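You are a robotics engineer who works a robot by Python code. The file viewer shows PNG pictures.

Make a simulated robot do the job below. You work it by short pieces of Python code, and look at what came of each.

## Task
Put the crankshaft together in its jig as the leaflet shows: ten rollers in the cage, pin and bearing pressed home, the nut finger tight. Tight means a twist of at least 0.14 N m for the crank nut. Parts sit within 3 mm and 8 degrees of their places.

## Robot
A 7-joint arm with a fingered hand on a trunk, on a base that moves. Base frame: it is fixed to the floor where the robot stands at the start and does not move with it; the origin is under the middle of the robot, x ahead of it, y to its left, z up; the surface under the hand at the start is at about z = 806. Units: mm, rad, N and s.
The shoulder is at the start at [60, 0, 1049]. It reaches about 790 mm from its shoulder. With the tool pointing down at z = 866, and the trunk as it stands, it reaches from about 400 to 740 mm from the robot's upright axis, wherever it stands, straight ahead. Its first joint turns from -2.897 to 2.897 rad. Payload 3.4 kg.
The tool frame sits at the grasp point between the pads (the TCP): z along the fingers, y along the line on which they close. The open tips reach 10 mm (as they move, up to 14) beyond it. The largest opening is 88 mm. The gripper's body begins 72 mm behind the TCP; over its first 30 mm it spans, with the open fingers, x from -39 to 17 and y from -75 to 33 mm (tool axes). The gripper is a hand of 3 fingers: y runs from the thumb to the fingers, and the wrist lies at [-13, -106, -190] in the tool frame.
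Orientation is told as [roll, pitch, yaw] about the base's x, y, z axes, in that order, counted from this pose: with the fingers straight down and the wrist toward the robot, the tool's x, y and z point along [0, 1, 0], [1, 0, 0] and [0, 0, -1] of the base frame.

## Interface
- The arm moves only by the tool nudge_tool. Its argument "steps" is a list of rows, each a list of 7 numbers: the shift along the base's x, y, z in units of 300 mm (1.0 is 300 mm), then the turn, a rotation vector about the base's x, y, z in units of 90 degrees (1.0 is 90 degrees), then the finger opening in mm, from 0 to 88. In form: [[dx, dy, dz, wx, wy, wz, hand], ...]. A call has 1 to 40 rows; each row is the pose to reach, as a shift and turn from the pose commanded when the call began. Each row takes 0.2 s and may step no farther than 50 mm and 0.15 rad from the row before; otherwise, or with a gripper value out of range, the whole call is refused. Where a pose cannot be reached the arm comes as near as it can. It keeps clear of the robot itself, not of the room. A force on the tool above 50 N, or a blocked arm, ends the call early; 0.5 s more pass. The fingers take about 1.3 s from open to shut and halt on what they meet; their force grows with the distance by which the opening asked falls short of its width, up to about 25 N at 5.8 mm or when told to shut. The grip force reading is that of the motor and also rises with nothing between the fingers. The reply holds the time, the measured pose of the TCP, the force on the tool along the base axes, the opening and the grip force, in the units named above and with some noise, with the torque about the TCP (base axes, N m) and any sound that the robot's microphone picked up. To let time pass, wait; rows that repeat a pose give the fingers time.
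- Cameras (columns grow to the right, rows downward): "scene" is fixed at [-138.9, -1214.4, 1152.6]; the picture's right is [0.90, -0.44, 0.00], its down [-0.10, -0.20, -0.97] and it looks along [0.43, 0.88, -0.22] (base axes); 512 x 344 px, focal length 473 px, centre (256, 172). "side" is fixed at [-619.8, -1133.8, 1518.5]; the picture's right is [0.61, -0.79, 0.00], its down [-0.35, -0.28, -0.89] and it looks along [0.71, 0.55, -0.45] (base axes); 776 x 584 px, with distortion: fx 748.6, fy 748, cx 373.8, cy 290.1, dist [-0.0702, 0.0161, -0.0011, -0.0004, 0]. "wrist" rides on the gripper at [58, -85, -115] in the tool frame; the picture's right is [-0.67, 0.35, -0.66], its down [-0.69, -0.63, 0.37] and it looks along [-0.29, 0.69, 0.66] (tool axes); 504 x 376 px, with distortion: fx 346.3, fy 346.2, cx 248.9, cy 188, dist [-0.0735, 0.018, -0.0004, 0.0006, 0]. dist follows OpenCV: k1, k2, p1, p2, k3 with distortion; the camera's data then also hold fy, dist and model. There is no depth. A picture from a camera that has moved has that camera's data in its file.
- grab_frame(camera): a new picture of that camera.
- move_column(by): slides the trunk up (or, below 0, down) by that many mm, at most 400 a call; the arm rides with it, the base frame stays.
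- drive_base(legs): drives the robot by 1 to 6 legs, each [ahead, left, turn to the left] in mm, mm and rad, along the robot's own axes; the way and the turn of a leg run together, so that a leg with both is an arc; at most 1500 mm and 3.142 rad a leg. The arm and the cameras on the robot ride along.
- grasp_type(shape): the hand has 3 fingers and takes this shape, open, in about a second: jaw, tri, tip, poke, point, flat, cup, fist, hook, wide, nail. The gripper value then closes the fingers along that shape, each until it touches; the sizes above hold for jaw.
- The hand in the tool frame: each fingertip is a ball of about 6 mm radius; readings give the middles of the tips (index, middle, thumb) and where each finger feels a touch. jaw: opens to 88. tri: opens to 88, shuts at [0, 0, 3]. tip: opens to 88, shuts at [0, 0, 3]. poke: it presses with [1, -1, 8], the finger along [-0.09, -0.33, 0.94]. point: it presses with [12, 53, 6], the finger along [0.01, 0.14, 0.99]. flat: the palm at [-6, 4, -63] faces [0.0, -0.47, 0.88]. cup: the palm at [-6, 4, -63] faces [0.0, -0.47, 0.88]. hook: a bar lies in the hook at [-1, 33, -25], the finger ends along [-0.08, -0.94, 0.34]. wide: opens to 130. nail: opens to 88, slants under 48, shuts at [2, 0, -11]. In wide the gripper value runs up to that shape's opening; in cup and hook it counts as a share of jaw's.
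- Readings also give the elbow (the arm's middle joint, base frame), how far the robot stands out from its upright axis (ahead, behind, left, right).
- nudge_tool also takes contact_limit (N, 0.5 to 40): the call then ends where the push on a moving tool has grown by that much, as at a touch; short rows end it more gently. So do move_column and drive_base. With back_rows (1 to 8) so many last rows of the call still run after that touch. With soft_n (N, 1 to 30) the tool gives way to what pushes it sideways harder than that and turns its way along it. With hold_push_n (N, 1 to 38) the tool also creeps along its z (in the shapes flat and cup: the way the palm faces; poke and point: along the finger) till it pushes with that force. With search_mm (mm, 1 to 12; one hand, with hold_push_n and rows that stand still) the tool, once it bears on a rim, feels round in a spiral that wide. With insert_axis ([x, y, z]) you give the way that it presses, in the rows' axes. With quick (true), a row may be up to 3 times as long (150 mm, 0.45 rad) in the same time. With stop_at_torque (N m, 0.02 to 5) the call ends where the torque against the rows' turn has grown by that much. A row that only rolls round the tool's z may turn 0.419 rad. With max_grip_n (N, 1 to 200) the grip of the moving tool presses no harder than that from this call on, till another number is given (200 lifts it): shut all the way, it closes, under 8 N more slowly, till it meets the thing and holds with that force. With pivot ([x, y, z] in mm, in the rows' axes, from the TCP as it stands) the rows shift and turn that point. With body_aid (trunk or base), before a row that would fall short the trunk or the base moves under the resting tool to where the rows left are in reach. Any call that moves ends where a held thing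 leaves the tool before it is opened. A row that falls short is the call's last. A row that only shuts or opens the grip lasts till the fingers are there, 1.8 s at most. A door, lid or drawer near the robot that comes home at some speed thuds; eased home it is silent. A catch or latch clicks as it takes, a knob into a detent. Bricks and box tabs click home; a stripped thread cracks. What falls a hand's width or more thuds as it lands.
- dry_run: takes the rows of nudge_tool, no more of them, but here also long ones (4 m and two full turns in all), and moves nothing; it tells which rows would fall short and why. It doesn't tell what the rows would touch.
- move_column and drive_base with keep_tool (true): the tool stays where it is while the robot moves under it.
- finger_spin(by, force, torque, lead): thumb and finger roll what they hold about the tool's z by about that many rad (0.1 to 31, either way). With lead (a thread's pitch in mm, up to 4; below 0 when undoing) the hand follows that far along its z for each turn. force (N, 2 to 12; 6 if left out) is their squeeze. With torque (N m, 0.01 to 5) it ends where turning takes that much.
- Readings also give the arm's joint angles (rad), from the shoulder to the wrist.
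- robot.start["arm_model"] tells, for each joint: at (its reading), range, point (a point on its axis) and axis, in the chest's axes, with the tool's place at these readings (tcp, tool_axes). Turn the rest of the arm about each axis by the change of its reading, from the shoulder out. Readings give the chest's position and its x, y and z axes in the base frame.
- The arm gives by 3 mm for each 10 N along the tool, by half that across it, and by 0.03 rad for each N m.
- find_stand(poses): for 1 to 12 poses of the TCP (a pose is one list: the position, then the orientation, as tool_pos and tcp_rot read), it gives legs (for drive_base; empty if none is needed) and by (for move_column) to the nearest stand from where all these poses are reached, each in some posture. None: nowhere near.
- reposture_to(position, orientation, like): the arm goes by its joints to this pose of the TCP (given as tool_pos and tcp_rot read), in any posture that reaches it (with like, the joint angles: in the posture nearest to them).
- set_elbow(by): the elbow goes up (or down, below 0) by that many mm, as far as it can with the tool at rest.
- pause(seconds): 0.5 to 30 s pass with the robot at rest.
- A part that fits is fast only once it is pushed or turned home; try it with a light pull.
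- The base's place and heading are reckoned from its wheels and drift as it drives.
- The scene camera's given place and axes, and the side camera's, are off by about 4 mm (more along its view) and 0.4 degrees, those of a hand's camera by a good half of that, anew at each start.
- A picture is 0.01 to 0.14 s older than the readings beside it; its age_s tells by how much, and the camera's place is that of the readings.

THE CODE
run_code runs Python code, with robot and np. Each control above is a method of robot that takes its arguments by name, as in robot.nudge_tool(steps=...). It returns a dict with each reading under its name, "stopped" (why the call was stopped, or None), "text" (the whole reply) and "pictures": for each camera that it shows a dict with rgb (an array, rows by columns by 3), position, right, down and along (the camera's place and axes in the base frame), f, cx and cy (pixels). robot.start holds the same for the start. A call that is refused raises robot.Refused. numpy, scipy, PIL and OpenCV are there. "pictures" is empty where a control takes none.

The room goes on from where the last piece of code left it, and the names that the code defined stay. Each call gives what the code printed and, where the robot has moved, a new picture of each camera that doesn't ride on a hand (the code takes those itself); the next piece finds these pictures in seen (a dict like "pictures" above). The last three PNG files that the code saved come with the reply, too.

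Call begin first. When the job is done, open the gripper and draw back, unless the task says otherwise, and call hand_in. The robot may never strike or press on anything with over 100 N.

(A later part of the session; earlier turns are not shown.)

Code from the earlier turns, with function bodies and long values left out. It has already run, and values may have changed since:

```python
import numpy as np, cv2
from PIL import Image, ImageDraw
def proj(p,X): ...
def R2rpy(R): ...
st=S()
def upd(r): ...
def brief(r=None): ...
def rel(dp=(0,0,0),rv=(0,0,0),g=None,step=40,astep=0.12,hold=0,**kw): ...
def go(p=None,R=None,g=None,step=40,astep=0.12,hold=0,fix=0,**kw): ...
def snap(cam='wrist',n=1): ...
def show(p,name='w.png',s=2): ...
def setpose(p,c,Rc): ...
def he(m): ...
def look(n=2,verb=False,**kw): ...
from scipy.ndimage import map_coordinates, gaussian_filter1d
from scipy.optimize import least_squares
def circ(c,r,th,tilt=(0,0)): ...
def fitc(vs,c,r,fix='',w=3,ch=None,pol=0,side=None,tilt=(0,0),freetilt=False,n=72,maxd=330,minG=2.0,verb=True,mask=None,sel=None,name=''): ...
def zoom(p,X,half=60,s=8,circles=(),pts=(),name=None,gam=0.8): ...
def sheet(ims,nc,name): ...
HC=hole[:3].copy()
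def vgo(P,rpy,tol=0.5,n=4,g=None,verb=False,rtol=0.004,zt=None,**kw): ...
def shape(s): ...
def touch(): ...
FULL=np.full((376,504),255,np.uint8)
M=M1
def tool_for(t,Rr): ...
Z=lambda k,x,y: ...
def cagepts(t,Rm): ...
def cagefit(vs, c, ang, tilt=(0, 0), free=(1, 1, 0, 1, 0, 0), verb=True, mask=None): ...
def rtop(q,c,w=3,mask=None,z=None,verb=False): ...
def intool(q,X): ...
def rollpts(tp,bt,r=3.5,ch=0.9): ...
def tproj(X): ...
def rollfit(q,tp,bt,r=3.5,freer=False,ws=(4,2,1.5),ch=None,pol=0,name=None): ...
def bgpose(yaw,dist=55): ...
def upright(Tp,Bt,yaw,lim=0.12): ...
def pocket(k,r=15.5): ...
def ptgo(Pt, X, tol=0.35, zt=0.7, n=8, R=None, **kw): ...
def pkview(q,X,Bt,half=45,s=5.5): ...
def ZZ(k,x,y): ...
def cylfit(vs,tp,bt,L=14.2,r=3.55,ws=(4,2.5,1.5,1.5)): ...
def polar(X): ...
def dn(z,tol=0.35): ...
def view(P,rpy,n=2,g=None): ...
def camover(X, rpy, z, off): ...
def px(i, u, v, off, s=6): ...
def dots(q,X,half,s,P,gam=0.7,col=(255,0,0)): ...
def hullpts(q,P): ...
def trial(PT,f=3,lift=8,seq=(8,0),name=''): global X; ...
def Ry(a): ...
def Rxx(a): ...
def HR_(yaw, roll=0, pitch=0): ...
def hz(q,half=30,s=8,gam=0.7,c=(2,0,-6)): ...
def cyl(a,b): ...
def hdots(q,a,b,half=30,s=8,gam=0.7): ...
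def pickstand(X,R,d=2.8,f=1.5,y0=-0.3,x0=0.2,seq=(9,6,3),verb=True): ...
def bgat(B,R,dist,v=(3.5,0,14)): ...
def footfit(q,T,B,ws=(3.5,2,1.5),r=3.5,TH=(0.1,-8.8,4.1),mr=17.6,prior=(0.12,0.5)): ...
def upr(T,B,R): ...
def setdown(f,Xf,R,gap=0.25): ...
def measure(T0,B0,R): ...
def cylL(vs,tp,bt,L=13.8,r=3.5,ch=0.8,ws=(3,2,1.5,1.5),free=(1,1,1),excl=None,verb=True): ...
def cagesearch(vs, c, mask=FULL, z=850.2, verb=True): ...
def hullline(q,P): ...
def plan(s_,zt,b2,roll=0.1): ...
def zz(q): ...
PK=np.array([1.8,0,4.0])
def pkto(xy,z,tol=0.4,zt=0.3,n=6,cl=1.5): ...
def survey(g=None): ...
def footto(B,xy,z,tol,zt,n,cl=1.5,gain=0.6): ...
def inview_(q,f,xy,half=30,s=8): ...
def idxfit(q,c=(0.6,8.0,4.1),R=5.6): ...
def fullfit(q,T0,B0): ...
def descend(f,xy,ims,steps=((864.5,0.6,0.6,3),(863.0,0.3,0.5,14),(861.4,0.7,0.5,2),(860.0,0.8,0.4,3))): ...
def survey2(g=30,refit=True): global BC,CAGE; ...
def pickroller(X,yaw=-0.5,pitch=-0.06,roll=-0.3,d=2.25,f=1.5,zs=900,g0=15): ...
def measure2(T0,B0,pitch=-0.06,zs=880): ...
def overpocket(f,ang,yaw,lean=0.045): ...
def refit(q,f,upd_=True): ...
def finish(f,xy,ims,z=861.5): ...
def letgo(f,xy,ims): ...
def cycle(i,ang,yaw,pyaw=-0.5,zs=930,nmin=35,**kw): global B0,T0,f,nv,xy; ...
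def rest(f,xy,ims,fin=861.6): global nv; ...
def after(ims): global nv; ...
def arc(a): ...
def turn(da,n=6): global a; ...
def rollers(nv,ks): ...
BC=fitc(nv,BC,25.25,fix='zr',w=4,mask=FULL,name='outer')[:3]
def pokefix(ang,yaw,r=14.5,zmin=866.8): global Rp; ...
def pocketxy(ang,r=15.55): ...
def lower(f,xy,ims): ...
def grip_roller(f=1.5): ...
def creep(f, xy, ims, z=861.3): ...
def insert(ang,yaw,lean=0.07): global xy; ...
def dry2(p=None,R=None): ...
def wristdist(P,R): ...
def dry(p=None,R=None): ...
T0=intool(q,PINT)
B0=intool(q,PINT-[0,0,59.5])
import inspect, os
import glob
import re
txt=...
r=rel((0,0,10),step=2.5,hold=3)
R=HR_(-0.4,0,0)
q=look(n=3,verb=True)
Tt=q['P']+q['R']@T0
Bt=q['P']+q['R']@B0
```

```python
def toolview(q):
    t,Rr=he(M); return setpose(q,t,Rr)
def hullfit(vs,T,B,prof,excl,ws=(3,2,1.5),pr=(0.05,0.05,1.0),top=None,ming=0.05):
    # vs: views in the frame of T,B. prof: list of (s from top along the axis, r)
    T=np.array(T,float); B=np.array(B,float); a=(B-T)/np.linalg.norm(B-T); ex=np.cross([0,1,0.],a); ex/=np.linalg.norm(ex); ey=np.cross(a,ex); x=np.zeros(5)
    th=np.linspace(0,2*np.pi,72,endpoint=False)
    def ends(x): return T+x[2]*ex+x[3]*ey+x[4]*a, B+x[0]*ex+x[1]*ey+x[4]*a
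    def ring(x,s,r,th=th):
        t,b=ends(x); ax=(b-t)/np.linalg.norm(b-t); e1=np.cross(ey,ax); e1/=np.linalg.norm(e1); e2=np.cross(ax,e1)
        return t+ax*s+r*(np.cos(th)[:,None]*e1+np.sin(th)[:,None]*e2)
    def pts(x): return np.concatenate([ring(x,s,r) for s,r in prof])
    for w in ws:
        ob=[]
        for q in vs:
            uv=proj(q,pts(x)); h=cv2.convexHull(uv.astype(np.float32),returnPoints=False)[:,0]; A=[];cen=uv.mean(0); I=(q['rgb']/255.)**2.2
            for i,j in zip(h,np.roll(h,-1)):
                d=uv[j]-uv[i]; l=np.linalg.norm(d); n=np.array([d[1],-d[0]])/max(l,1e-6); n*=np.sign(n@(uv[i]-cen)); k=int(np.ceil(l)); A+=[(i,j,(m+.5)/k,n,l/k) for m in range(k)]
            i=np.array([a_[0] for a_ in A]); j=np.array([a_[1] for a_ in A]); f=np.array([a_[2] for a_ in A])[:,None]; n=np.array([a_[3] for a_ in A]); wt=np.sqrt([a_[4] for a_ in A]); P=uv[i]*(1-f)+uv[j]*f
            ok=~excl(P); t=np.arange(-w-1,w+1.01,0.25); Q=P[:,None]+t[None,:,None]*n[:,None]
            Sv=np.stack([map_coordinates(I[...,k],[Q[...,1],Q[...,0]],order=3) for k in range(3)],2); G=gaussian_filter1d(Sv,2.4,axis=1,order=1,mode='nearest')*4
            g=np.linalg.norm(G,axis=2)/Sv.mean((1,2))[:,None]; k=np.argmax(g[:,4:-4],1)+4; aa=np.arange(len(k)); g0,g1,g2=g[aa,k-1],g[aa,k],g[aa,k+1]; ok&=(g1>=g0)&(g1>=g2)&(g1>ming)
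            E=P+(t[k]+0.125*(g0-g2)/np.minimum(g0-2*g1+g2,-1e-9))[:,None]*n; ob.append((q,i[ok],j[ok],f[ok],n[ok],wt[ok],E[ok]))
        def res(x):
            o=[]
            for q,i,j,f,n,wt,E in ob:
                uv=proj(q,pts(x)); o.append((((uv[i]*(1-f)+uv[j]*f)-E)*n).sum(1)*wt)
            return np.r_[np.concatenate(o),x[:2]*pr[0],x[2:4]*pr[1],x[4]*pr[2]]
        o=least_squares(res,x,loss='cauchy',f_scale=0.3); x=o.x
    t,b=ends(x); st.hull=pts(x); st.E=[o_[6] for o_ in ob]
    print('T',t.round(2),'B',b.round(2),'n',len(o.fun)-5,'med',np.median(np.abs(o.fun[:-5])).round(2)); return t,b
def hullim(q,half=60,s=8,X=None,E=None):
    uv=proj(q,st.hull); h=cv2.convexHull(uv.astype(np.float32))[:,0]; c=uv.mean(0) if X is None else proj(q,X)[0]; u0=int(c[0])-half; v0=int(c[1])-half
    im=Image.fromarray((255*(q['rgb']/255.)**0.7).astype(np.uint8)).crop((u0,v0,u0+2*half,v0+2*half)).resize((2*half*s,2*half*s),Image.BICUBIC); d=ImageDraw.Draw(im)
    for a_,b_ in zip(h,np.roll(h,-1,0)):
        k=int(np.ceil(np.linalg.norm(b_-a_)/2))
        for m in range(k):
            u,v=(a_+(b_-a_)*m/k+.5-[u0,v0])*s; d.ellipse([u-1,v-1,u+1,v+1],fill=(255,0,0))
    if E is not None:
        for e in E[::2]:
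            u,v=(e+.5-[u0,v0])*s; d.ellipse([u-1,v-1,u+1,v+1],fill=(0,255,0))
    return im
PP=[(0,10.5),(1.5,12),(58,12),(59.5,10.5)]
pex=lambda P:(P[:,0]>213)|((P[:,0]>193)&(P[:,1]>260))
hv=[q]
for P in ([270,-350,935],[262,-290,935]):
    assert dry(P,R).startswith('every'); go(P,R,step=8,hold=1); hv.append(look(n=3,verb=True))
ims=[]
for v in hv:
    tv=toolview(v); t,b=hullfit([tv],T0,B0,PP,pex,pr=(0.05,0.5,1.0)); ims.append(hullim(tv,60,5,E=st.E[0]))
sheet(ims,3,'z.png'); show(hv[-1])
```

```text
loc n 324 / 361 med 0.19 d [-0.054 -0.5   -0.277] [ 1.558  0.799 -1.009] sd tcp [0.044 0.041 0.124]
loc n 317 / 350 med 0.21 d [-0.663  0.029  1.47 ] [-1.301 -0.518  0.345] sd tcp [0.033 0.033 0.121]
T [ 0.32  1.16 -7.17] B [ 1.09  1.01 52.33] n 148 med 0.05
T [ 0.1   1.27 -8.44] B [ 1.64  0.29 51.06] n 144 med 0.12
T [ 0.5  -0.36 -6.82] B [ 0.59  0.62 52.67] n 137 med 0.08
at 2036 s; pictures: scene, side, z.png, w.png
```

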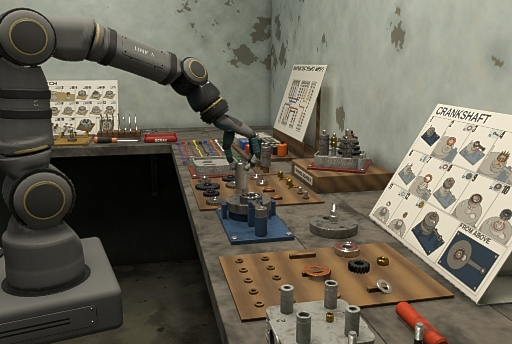

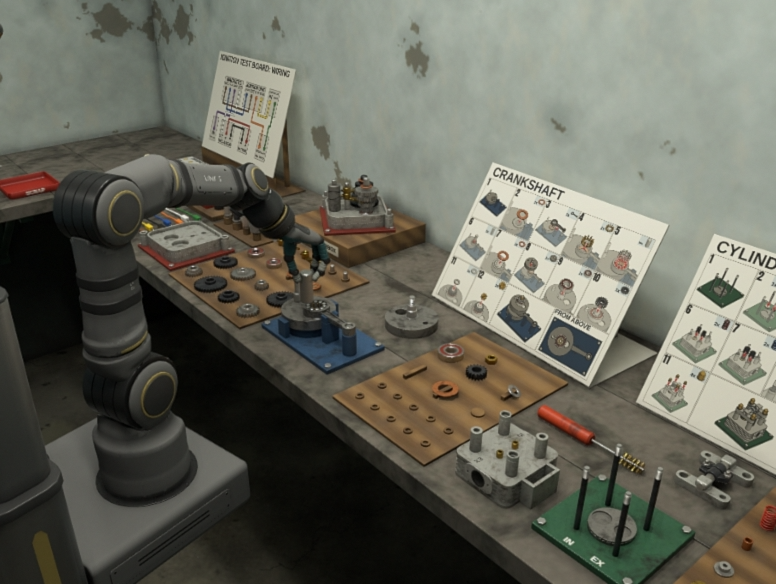

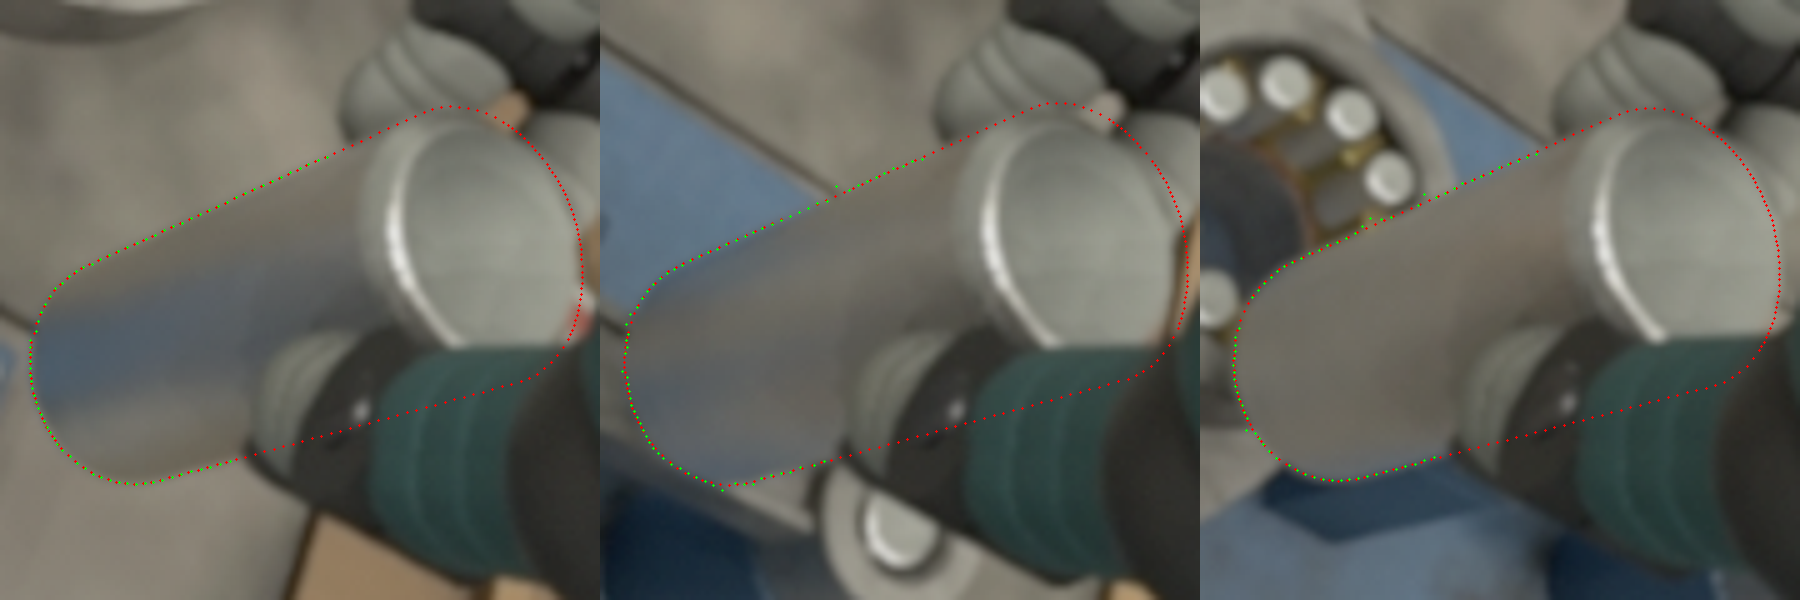

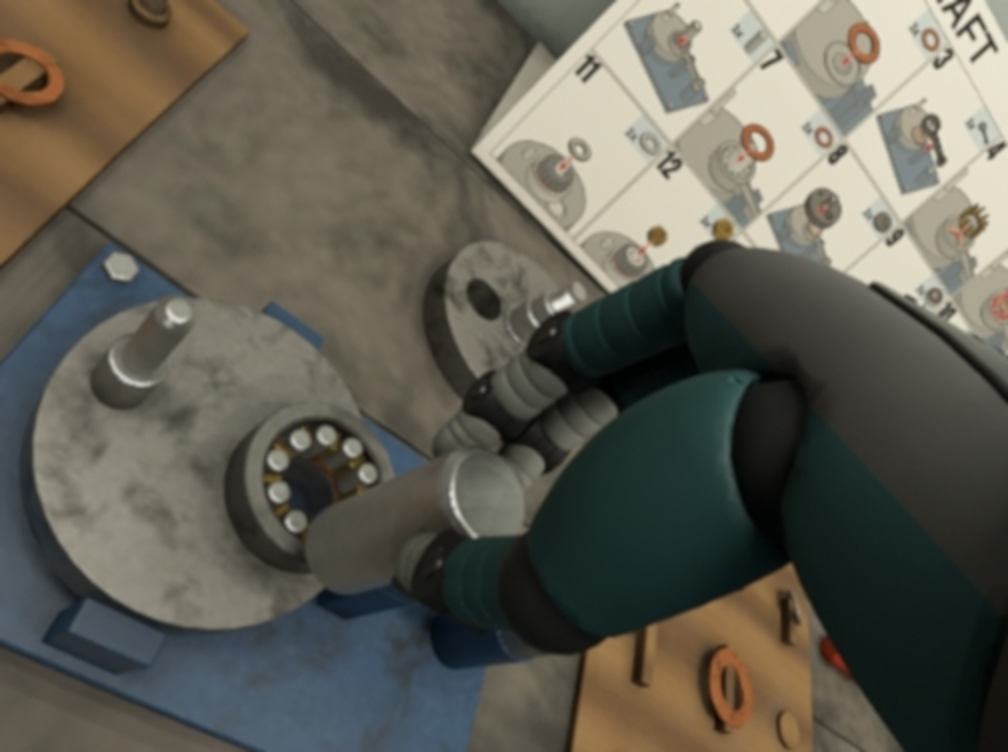

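```python
def pinmeas(q,T=None,B=None):
    tv=toolview(q); T=T0 if T is None else T; B=B0 if B is None else B
    c=fitc([dict(tv,mask=FULL)],T,10.6,fix='zr',w=2,verb=False,sel=lambda th,p:(proj(p,circ(T,10.6,th))[:,0]<238)&(proj(p,circ(T,10.6,th))[:,1]<265))
    t,b=hullfit([tv],T,B,PP,pex,pr=(0.05,0.4,20.0)); print('  top circle',c[:3].round(2))
    return t,b,tv
for v in hv: pinmeas(v)
Tp=np.array([0.3,0.4,-6.9]); Bp=np.array([0.8,0.8,52.6])
Ru=upr(Tp,Bp,HR_(-0.4,0,0)); print(R2rpy(Ru))
X=np.array([HC[0],HC[1],874.]); q=vgo(X-Ru@Bp,Ru,tol=0.6,n=3,rtol=0.006,step=8)
q=look(n=3); t,b,tv=pinmeas(q,Tp,Bp); print('foot',q['P']+q['R']@b,'top',q['P']+q['R']@t); show(q); hullim(tv,60,7,E=st.E[0]).save('z.png')
```

```text
T [ 0.25  1.33 -6.87] B [ 1.    1.14 52.63] n 148 med 0.05
  top circle [ 0.51  1.01 -6.87]
T [-1.53  4.45 -6.87] B [ 1.44  0.53 52.63] n 142 med 0.13
  top circle [ 0.46  0.99 -6.87]
T [ 0.54 -0.43 -6.87] B [ 0.6   0.6  52.63] n 137 med 0.08
  top circle [ 0.06  0.53 -6.87]
[-0.008  0.007 -0.4  ]
at [ 288.64 -289.66  927.11] rpy [-0.011  0.007 -0.405] err [ 0.46 -0.62 -0.5 ] n 308 sd [0.02 0.03 0.11]
T [ 0.15  0.65 -6.9 ] B [ 0.6  0.3 52.6] n 143 med 0.08
  top circle [ 0.08  0.74 -6.9 ]
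foot [ 288.596 -289.654  874.481] top [ 289.394 -289.743  933.984]
at 2039 s; pictures: scene, side, w.png, z.png
```

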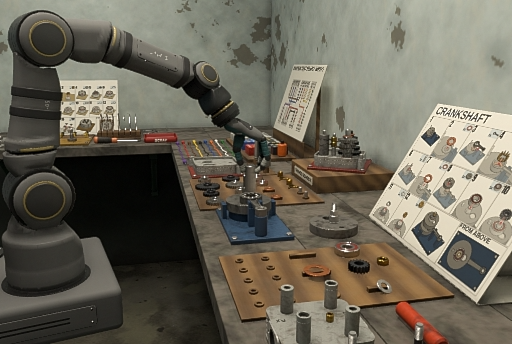

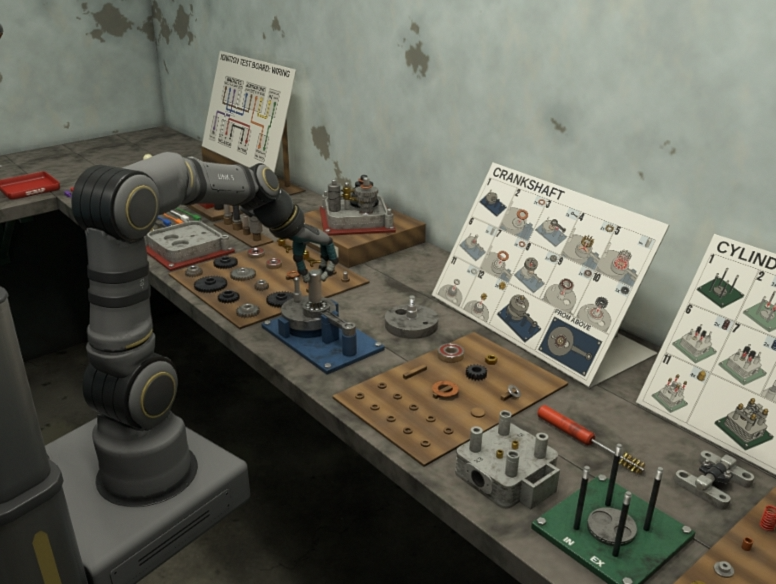

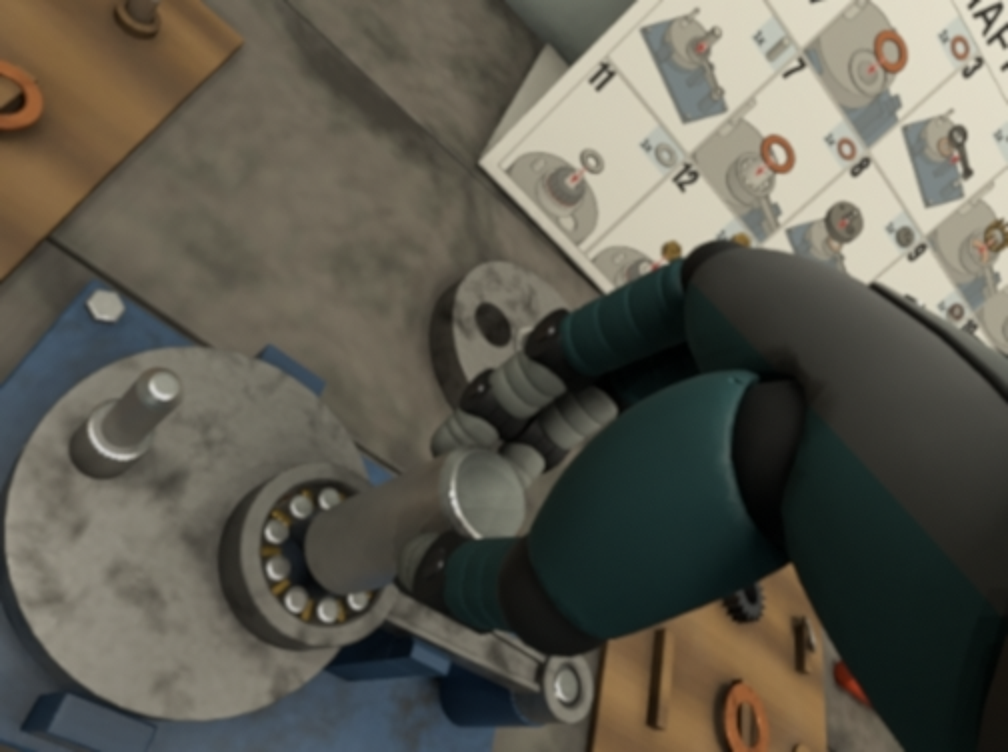

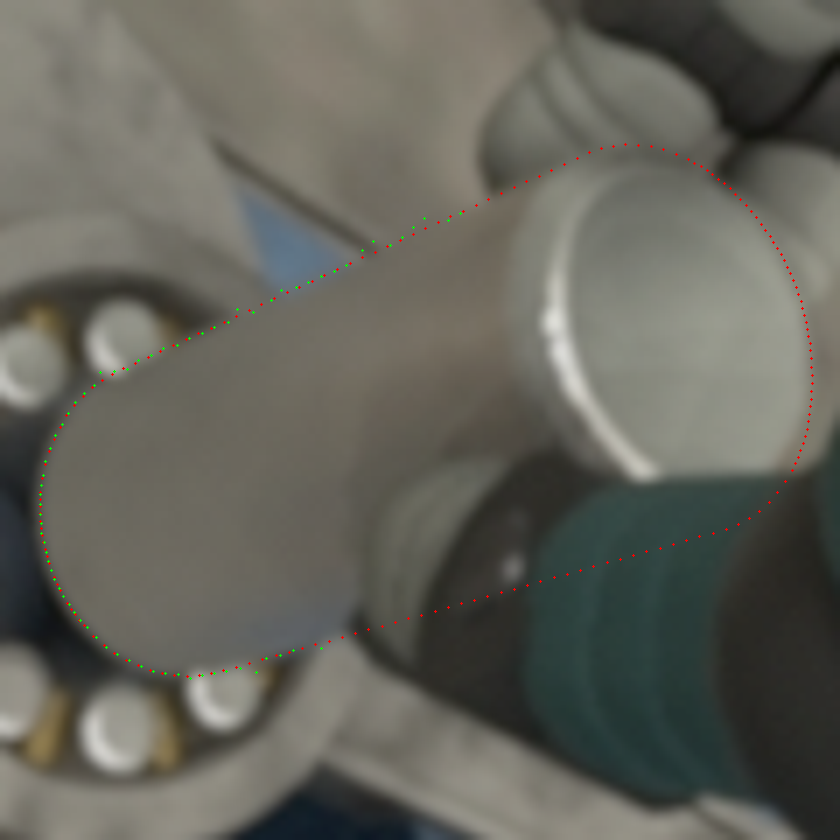

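```python
Tp=np.array([0.1,0.7,-6.9]); Bp=np.array([0.5,0.4,52.6])
Ru=upr(Tp,Bp,HR_(-0.4,0,0)); print(R2rpy(Ru))
xy=np.array(HC[:2])-0.2*np.array([0.87,0.48])
q=vgo(np.r_[xy,870.]-Ru@Bp,Ru,tol=0.6,n=2,rtol=0.006,step=8)
for z in (868,865,862,858):
    q,e,s=ptgo(Bp,np.r_[xy,z],tol=0.45,zt=1.0,n=3,contact_limit=3,step=1.5)
    t,b,tv=pinmeas(q,Tp,Bp) if z>864 else (Tp,Bp,None)
    print(z,'foot',(q['P']+q['R']@b).round(2),'top',(q['P']+q['R']@t).round(2),s,st.r.get('mean force',st.r['ft_force']))
    if s: break
q=look(n=3); show(q); zoom(q,np.r_[xy,866],70,6,name='z.png'); touch()
```

```text
[-0.007 -0.005 -0.4  ]
at [ 289.03 -289.99  921.35] rpy [-0.007 -0.009 -0.395] err [-0.22 -0.11  1.25] n 291 sd [0.02 0.03 0.1 ]
T [ 0.15  0.62 -6.9 ] B [ 0.59  0.29 52.6 ] n 135 med 0.1
  top circle [ 0.1   0.78 -6.9 ]
868 foot [ 289.81 -290.06  868.84] top [ 289.59 -290.04  928.34] None [-0.5, -0.4, -1.9]
T [ 0.4   0.41 -6.9 ] B [ 0.6   0.47 52.6 ] n 130 med 0.15
  top circle [ 0.24  0.63 -6.9 ]
865 foot [ 289.33 -290.02  865.46] top [ 288.65 -289.67  924.95] None [0.0, 0.2, -1.3]
862 foot [ 289.76 -290.21  862.49] top [ 289.33 -290.2   921.99] None [-0.3, 0.4, -1.3]
858 foot [ 289.27 -290.26  857.56] top [ 288.83 -290.23  917.06] None [-0.1, -0.2, -2.2]
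    ['touch: [[6.7, 11.1, 3.0], [-5.5, 11.4, 8.6], [1.4, -11.1, 2.2]]'] [[7.2, 10.5, 2.4], [-8.3, 12.9, 2.8], [0.6, -10.4, 2.2]]
at 2045 s; pictures: scene, side, w.png, z.png
```

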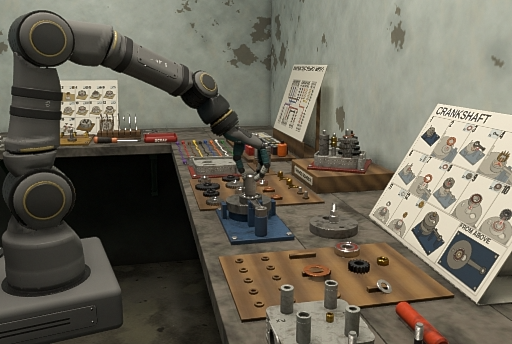

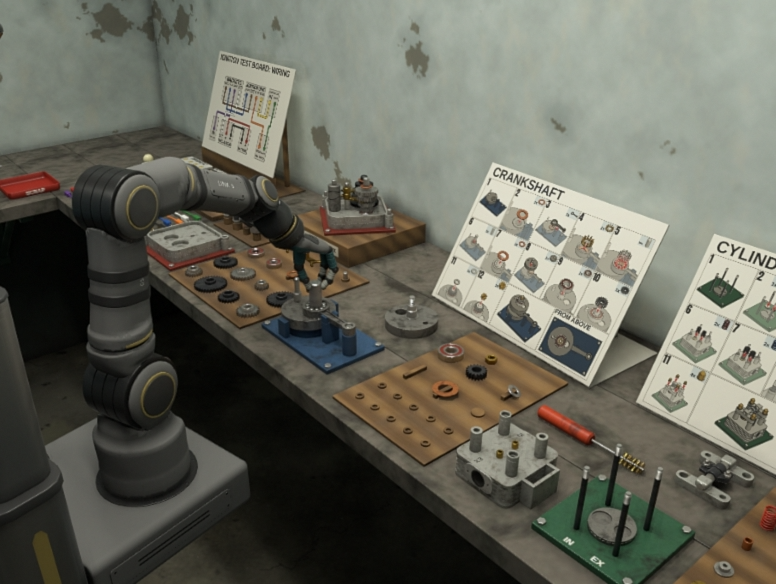

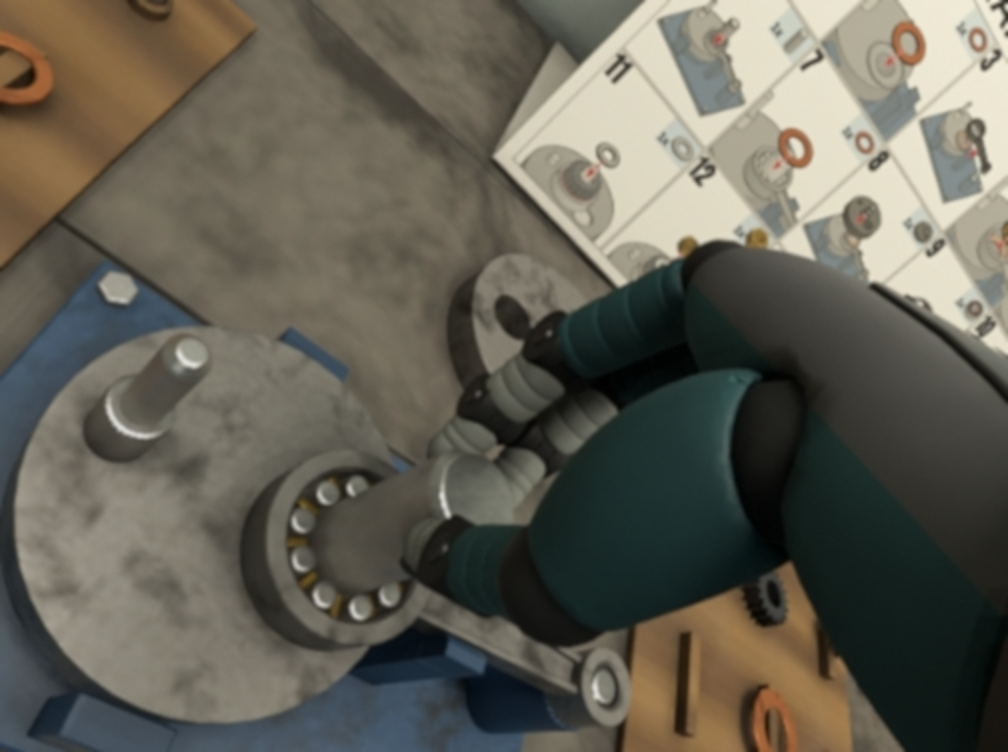

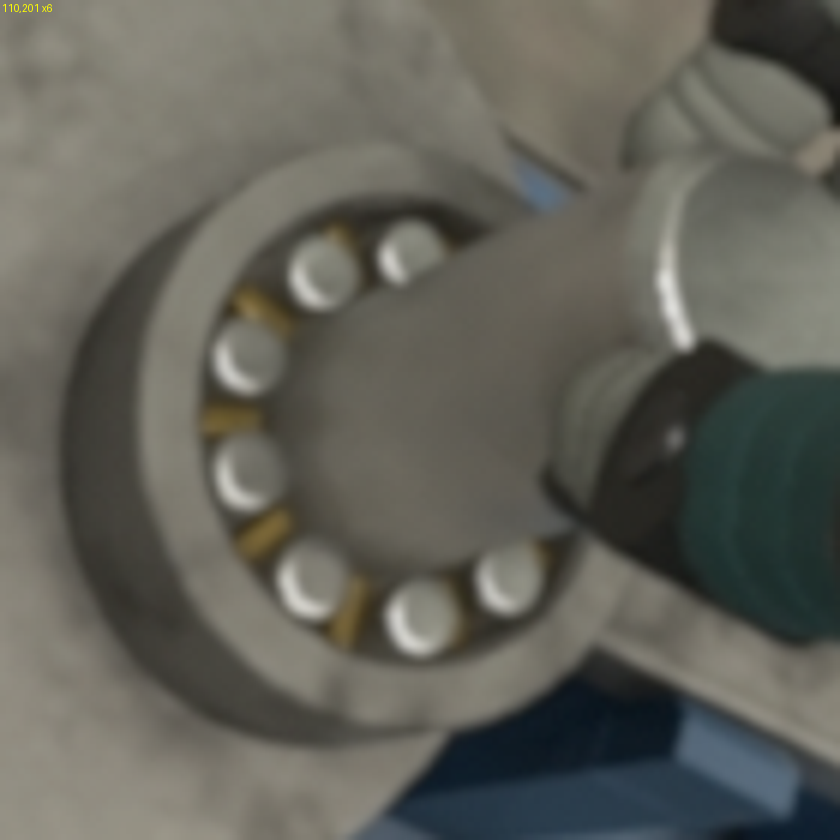

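```python
r=upd(robot.pause(seconds=0.6)); brief(); touch()
q=look(n=3); q['mask']=FULL
Tt=q['P']+q['R']@Tp; print(Tt)
zoom(q,Tt,40,10,circles=[(np.r_[HC[:2],z],10.6) for z in (917,913,909)],name='z.png')
s_=snap('side',3); zoom(s_,np.r_[HC[:2],890],45,10,circles=[(np.r_[HC[:2],z],10.6) for z in (917,907)],name='z2.png')
```

```text
t 2045.2 pos [286.8, -290.5, 910.6] rot [-0.004, -0.013, -0.397] F [-0.31, -0.13, -1.98] T [0.0, 0.02, -0.03] gap 13.1 gf 11.7 stop: None
    touch: [[6.7, 11.2, 2.6], [-5.5, 12.0, 9.1], [1.1, -9.9, 2.0]]
    ['touch: [[6.7, 11.2, 2.6], [-5.5, 12.0, 9.1], [1.1, -9.9, 2.0]]'] [[7.2, 10.5, 2.4], [-8.3, 12.9, 2.8], [0.6, -10.4, 2.2]]
[ 288.967 -290.052  917.062]
at 2045 s; pictures: scene, side, z.png, z2.png
```

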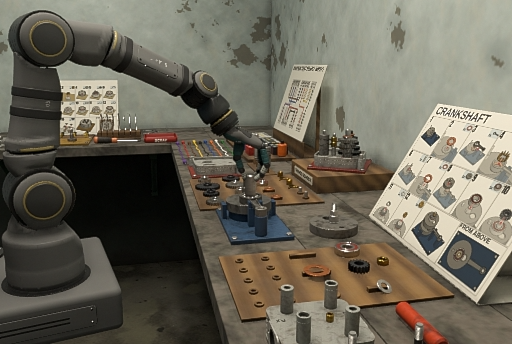

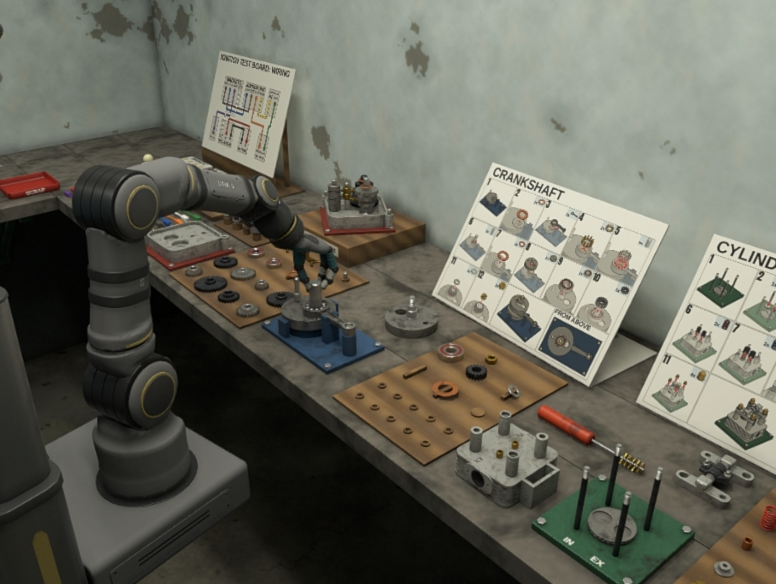

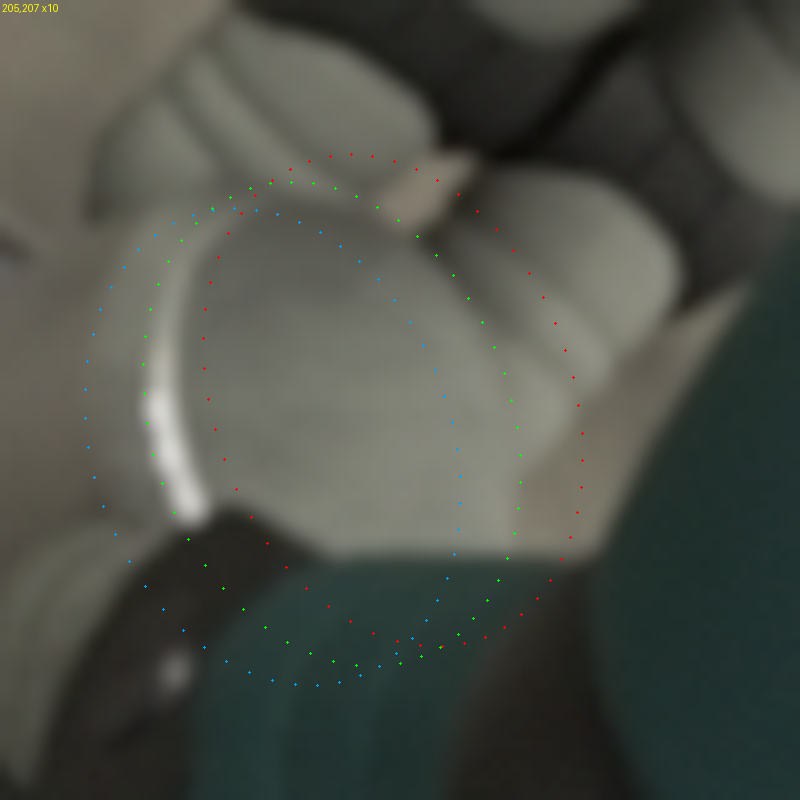

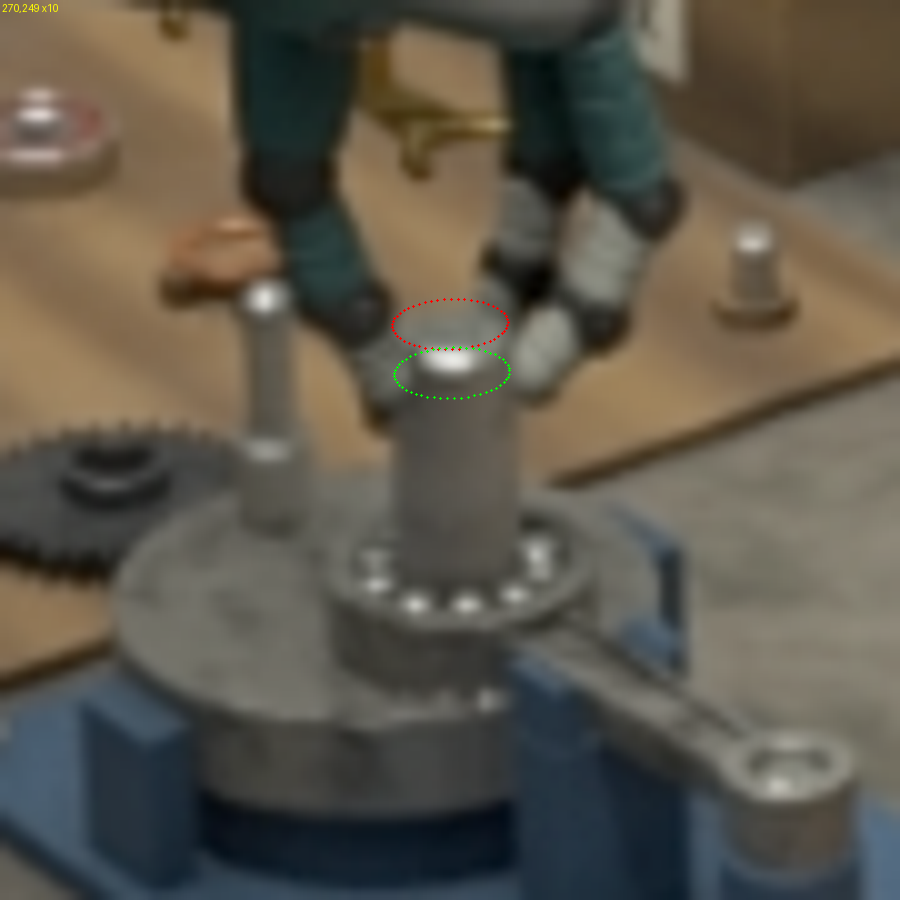

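```python
Tp=np.array([0.1,0.7,-3.3]); Bp=np.array([0.5,0.4,56.2])
xy=np.array(HC[:2])
for z in (850,847,844,841,838):
    q,e,s=ptgo(Bp,np.r_[xy,z],tol=0.6,zt=1.2,n=2,contact_limit=5,step=1.5)
    print(z,'foot',(q['P']+q['R']@Bp).round(2),'top',(q['P']+q['R']@Tp).round(2),s,st.r.get('mean force',st.r['ft_force']),st.r['finger_gap'],st.r['fingertips'])
    if s: break
brief()
q=look(n=3); show(q); Tt=q['P']+q['R']@Tp; zoom(q,Tt,40,10,circles=[(np.r_[HC[:2],z],10.6) for z in (Tt[2],Tt[2]-4)],name='z.png'); touch()
```

```text
850 foot [ 289.84 -290.63  850.59] top [ 289.43 -290.58  910.09] None [0.3, -0.9, -1.7] 13.1 [[8.1, 10.6, 1.9], [-8.3, 12.9, 2.8], [0.6, -10.4, 2.2]]
847 foot [ 289.41 -290.35  849.57] top [ 288.99 -290.32  909.07] stopped in row 4: the force on the tool changed by as much as was asked; the commanded pose now lies on the row's line, as far along as the tool got [-0.6, -0.7, -1.7] 12.4 [[8.0, 9.2, 2.9], [-8.5, 12.2, 4.0], [0.0, -9.1, 0.5]]
t 2047.8 pos [286.8, -289.3, 907.2] rot [-0.004, -0.013, -0.397] F [-0.6, -0.7, -1.7] T [0.02, 0.03, -0.03] gap 12.4 gf 12.0 stop: stopped in row 4: the force on the tool changed by as much as was asked; the commanded pose now lies on the row's line, as far along as the tool got
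    touch: [[4.7, 10.7, 8.9], [-5.0, 11.7, 9.6], [-4.3, -11.5, 9.1]] | joints allow a turn about the tool's z of: [2.094, -0.349] | stopped in row 4: the force on the tool changed by as much as was asked; the commanded pose now lies on the row's line, as far along as the tool got
    ['touch: [[4.7, 10.7, 8.9], [-5.0, 11.7, 9.6], [-4.3, -11.5, 9.1]]'] [[8.0, 9.2, 2.9], [-8.5, 12.2, 4.0], [0.0, -9.1, 0.5]]
at 2048 s; pictures: scene, side, w.png, z.png
```

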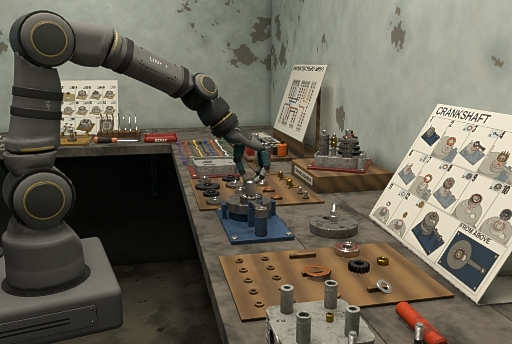

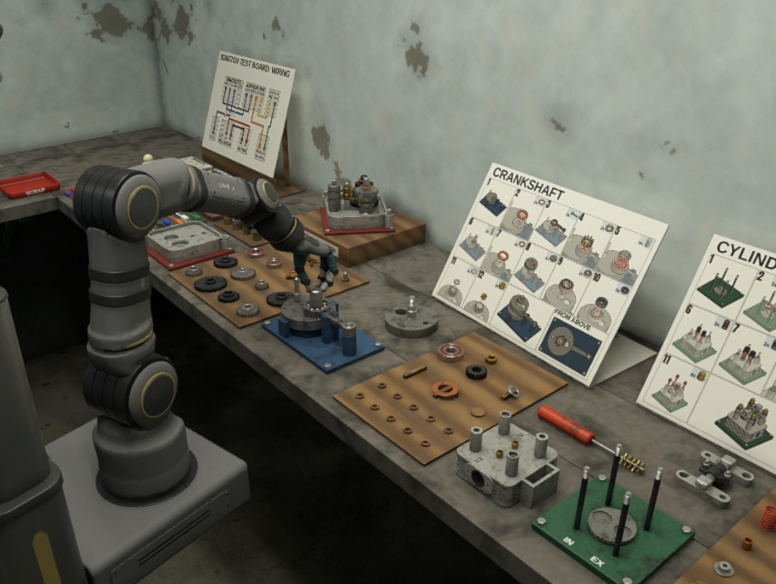

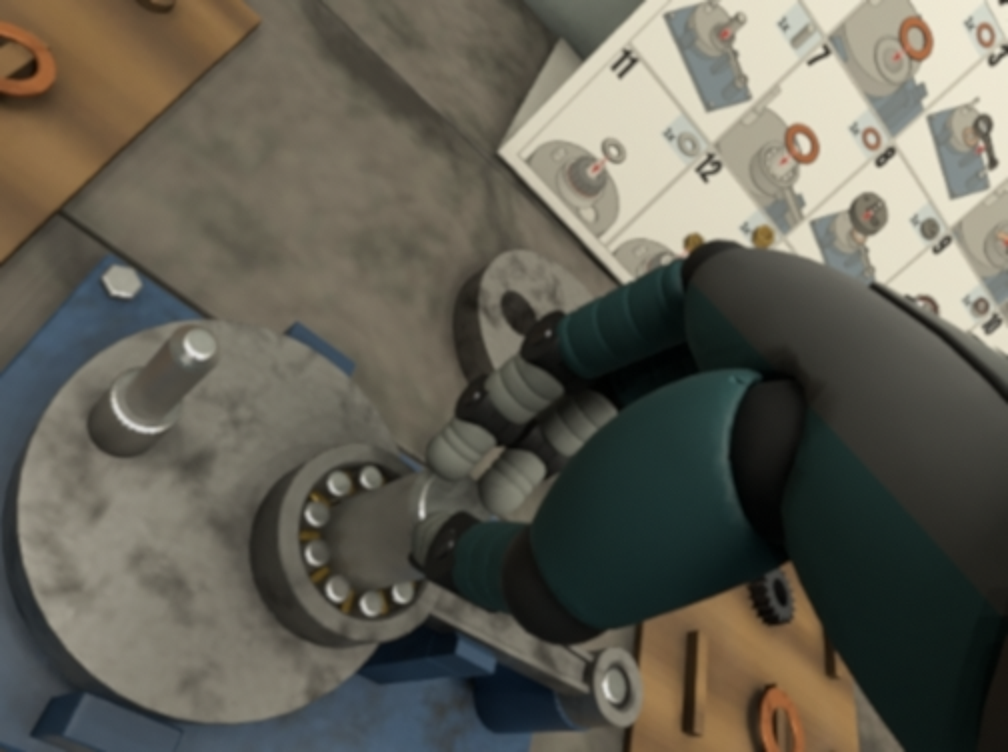

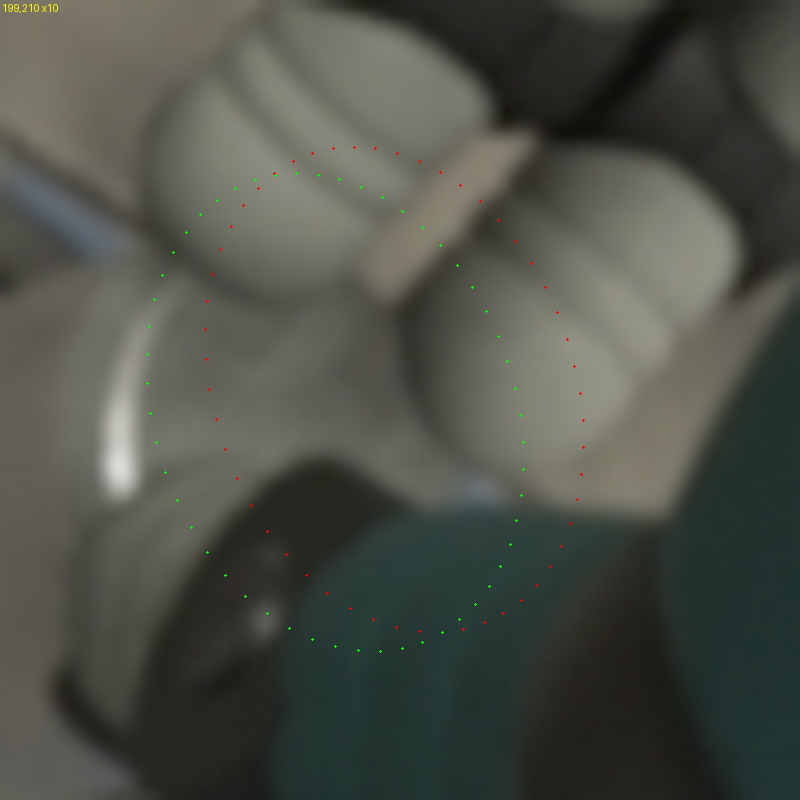

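```python
r=rel(g=24,hold=4); brief()
r=rel((0,0,25),g=30,step=5,hold=1); brief()
nv=[]
for P,R in (([290,-325,935],HR_(-0.9,0,0)),([310,-325,935],HR_(-0.2,0,0.1)),([300,-315,935],HR_(0.4,0.1,0.1))):
    q=view(P,R,n=3)
    if q: q['mask']=FULL; nv.append(q); print(q['n'])
c=fitc(nv,np.r_[HC[:2],901.],10.6,fix='r',w=6,mask=FULL,name='pin top')
sheet([zoom(v,np.r_[HC[:2],880],75,4,circles=[(c[:3],10.6),(BC,25.25)]) for v in nv],3,'z.png')
```

```text
t 2049.6 pos [286.7, -289.6, 907.2] rot [-0.004, -0.013, -0.397] F [-0.13, -0.06, -0.37] T [0.01, 0.0, 0.02] gap 25.2 gf 0.1 stop: None
    joints allow a turn about the tool's z of: [2.094, -0.349]
t 2051.3 pos [288.1, -288.8, 929.5] rot [-0.004, -0.013, -0.397] F [-0.2, 0.0, 0.4] T [0.0, 0.0, -0.01] gap 30.0 gf 0.0 stop: None
    joints allow a turn about the tool's z of: [1.92, -2.793]
222
192
135
pin top c [ 288.73 -291.38  898.9 ] r 10.6  views 3 n 170 med 0.52
at 2057 s; pictures: scene, side, z.png
```

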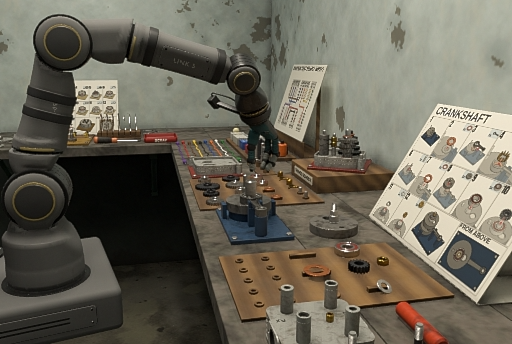

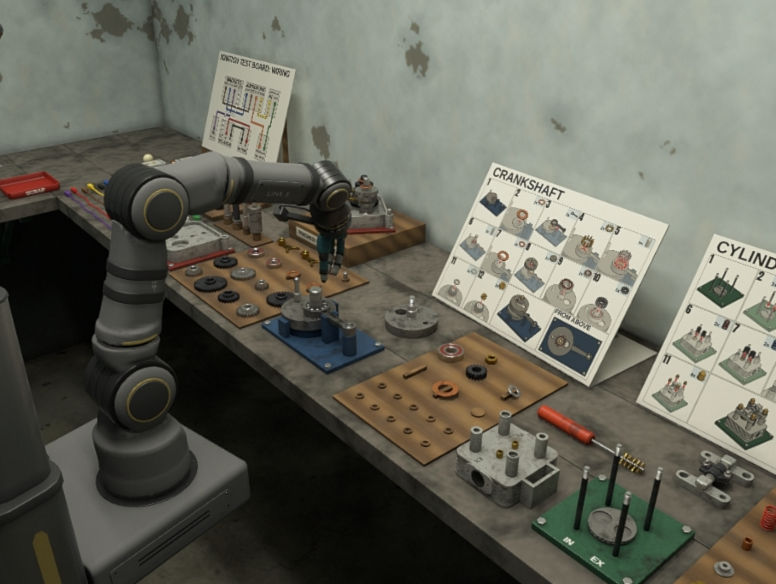

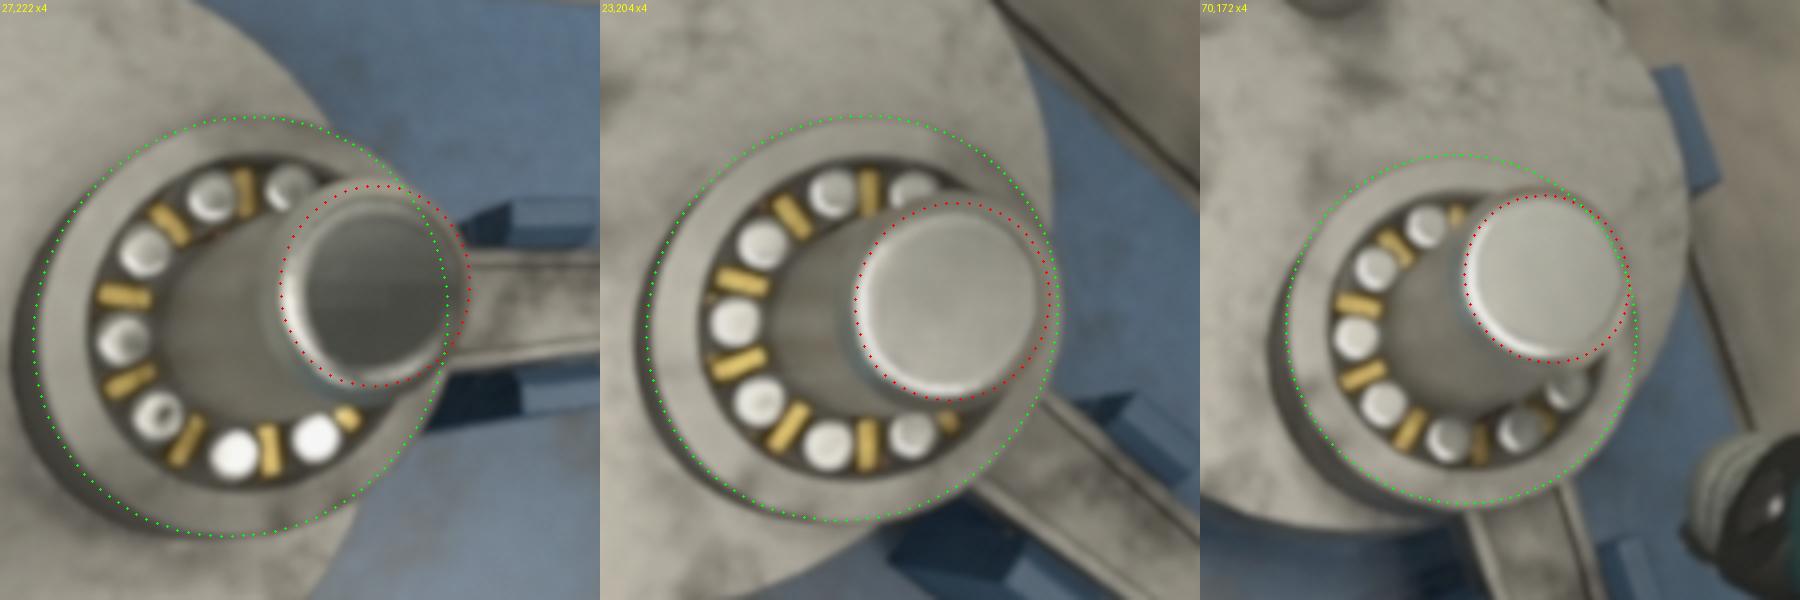

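```python
for z,r_ in ((900,9.2),(897,12)):
    fitc(nv,np.r_[HC[:2],z],r_,fix='xy',w=3,mask=FULL,name='top')
R=HR_(-0.4,0,0)
go([290,-292,940],R,step=20,hold=1)
shape('poke'); touch(); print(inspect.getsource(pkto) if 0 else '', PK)
q,e,s=ptgo(PK,np.r_[HC[:2],915.],tol=0.6,zt=1.5,n=3,step=6,contact_limit=3); print(e,s)
r=rel((0,0,-12),step=1.5,contact_limit=3); brief(); q=look(n=2); print('ball',q['P']+q['R']@PK); show(q)
```

```text
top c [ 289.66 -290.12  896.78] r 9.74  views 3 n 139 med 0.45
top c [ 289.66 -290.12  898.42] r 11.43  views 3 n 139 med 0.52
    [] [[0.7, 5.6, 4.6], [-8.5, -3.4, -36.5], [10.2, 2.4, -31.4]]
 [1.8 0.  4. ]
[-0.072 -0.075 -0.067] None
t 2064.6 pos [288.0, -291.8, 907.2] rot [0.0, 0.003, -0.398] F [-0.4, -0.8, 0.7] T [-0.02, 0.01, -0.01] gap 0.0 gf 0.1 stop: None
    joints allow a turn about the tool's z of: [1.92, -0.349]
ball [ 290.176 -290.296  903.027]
at 2065 s; pictures: scene, side, w.png
```

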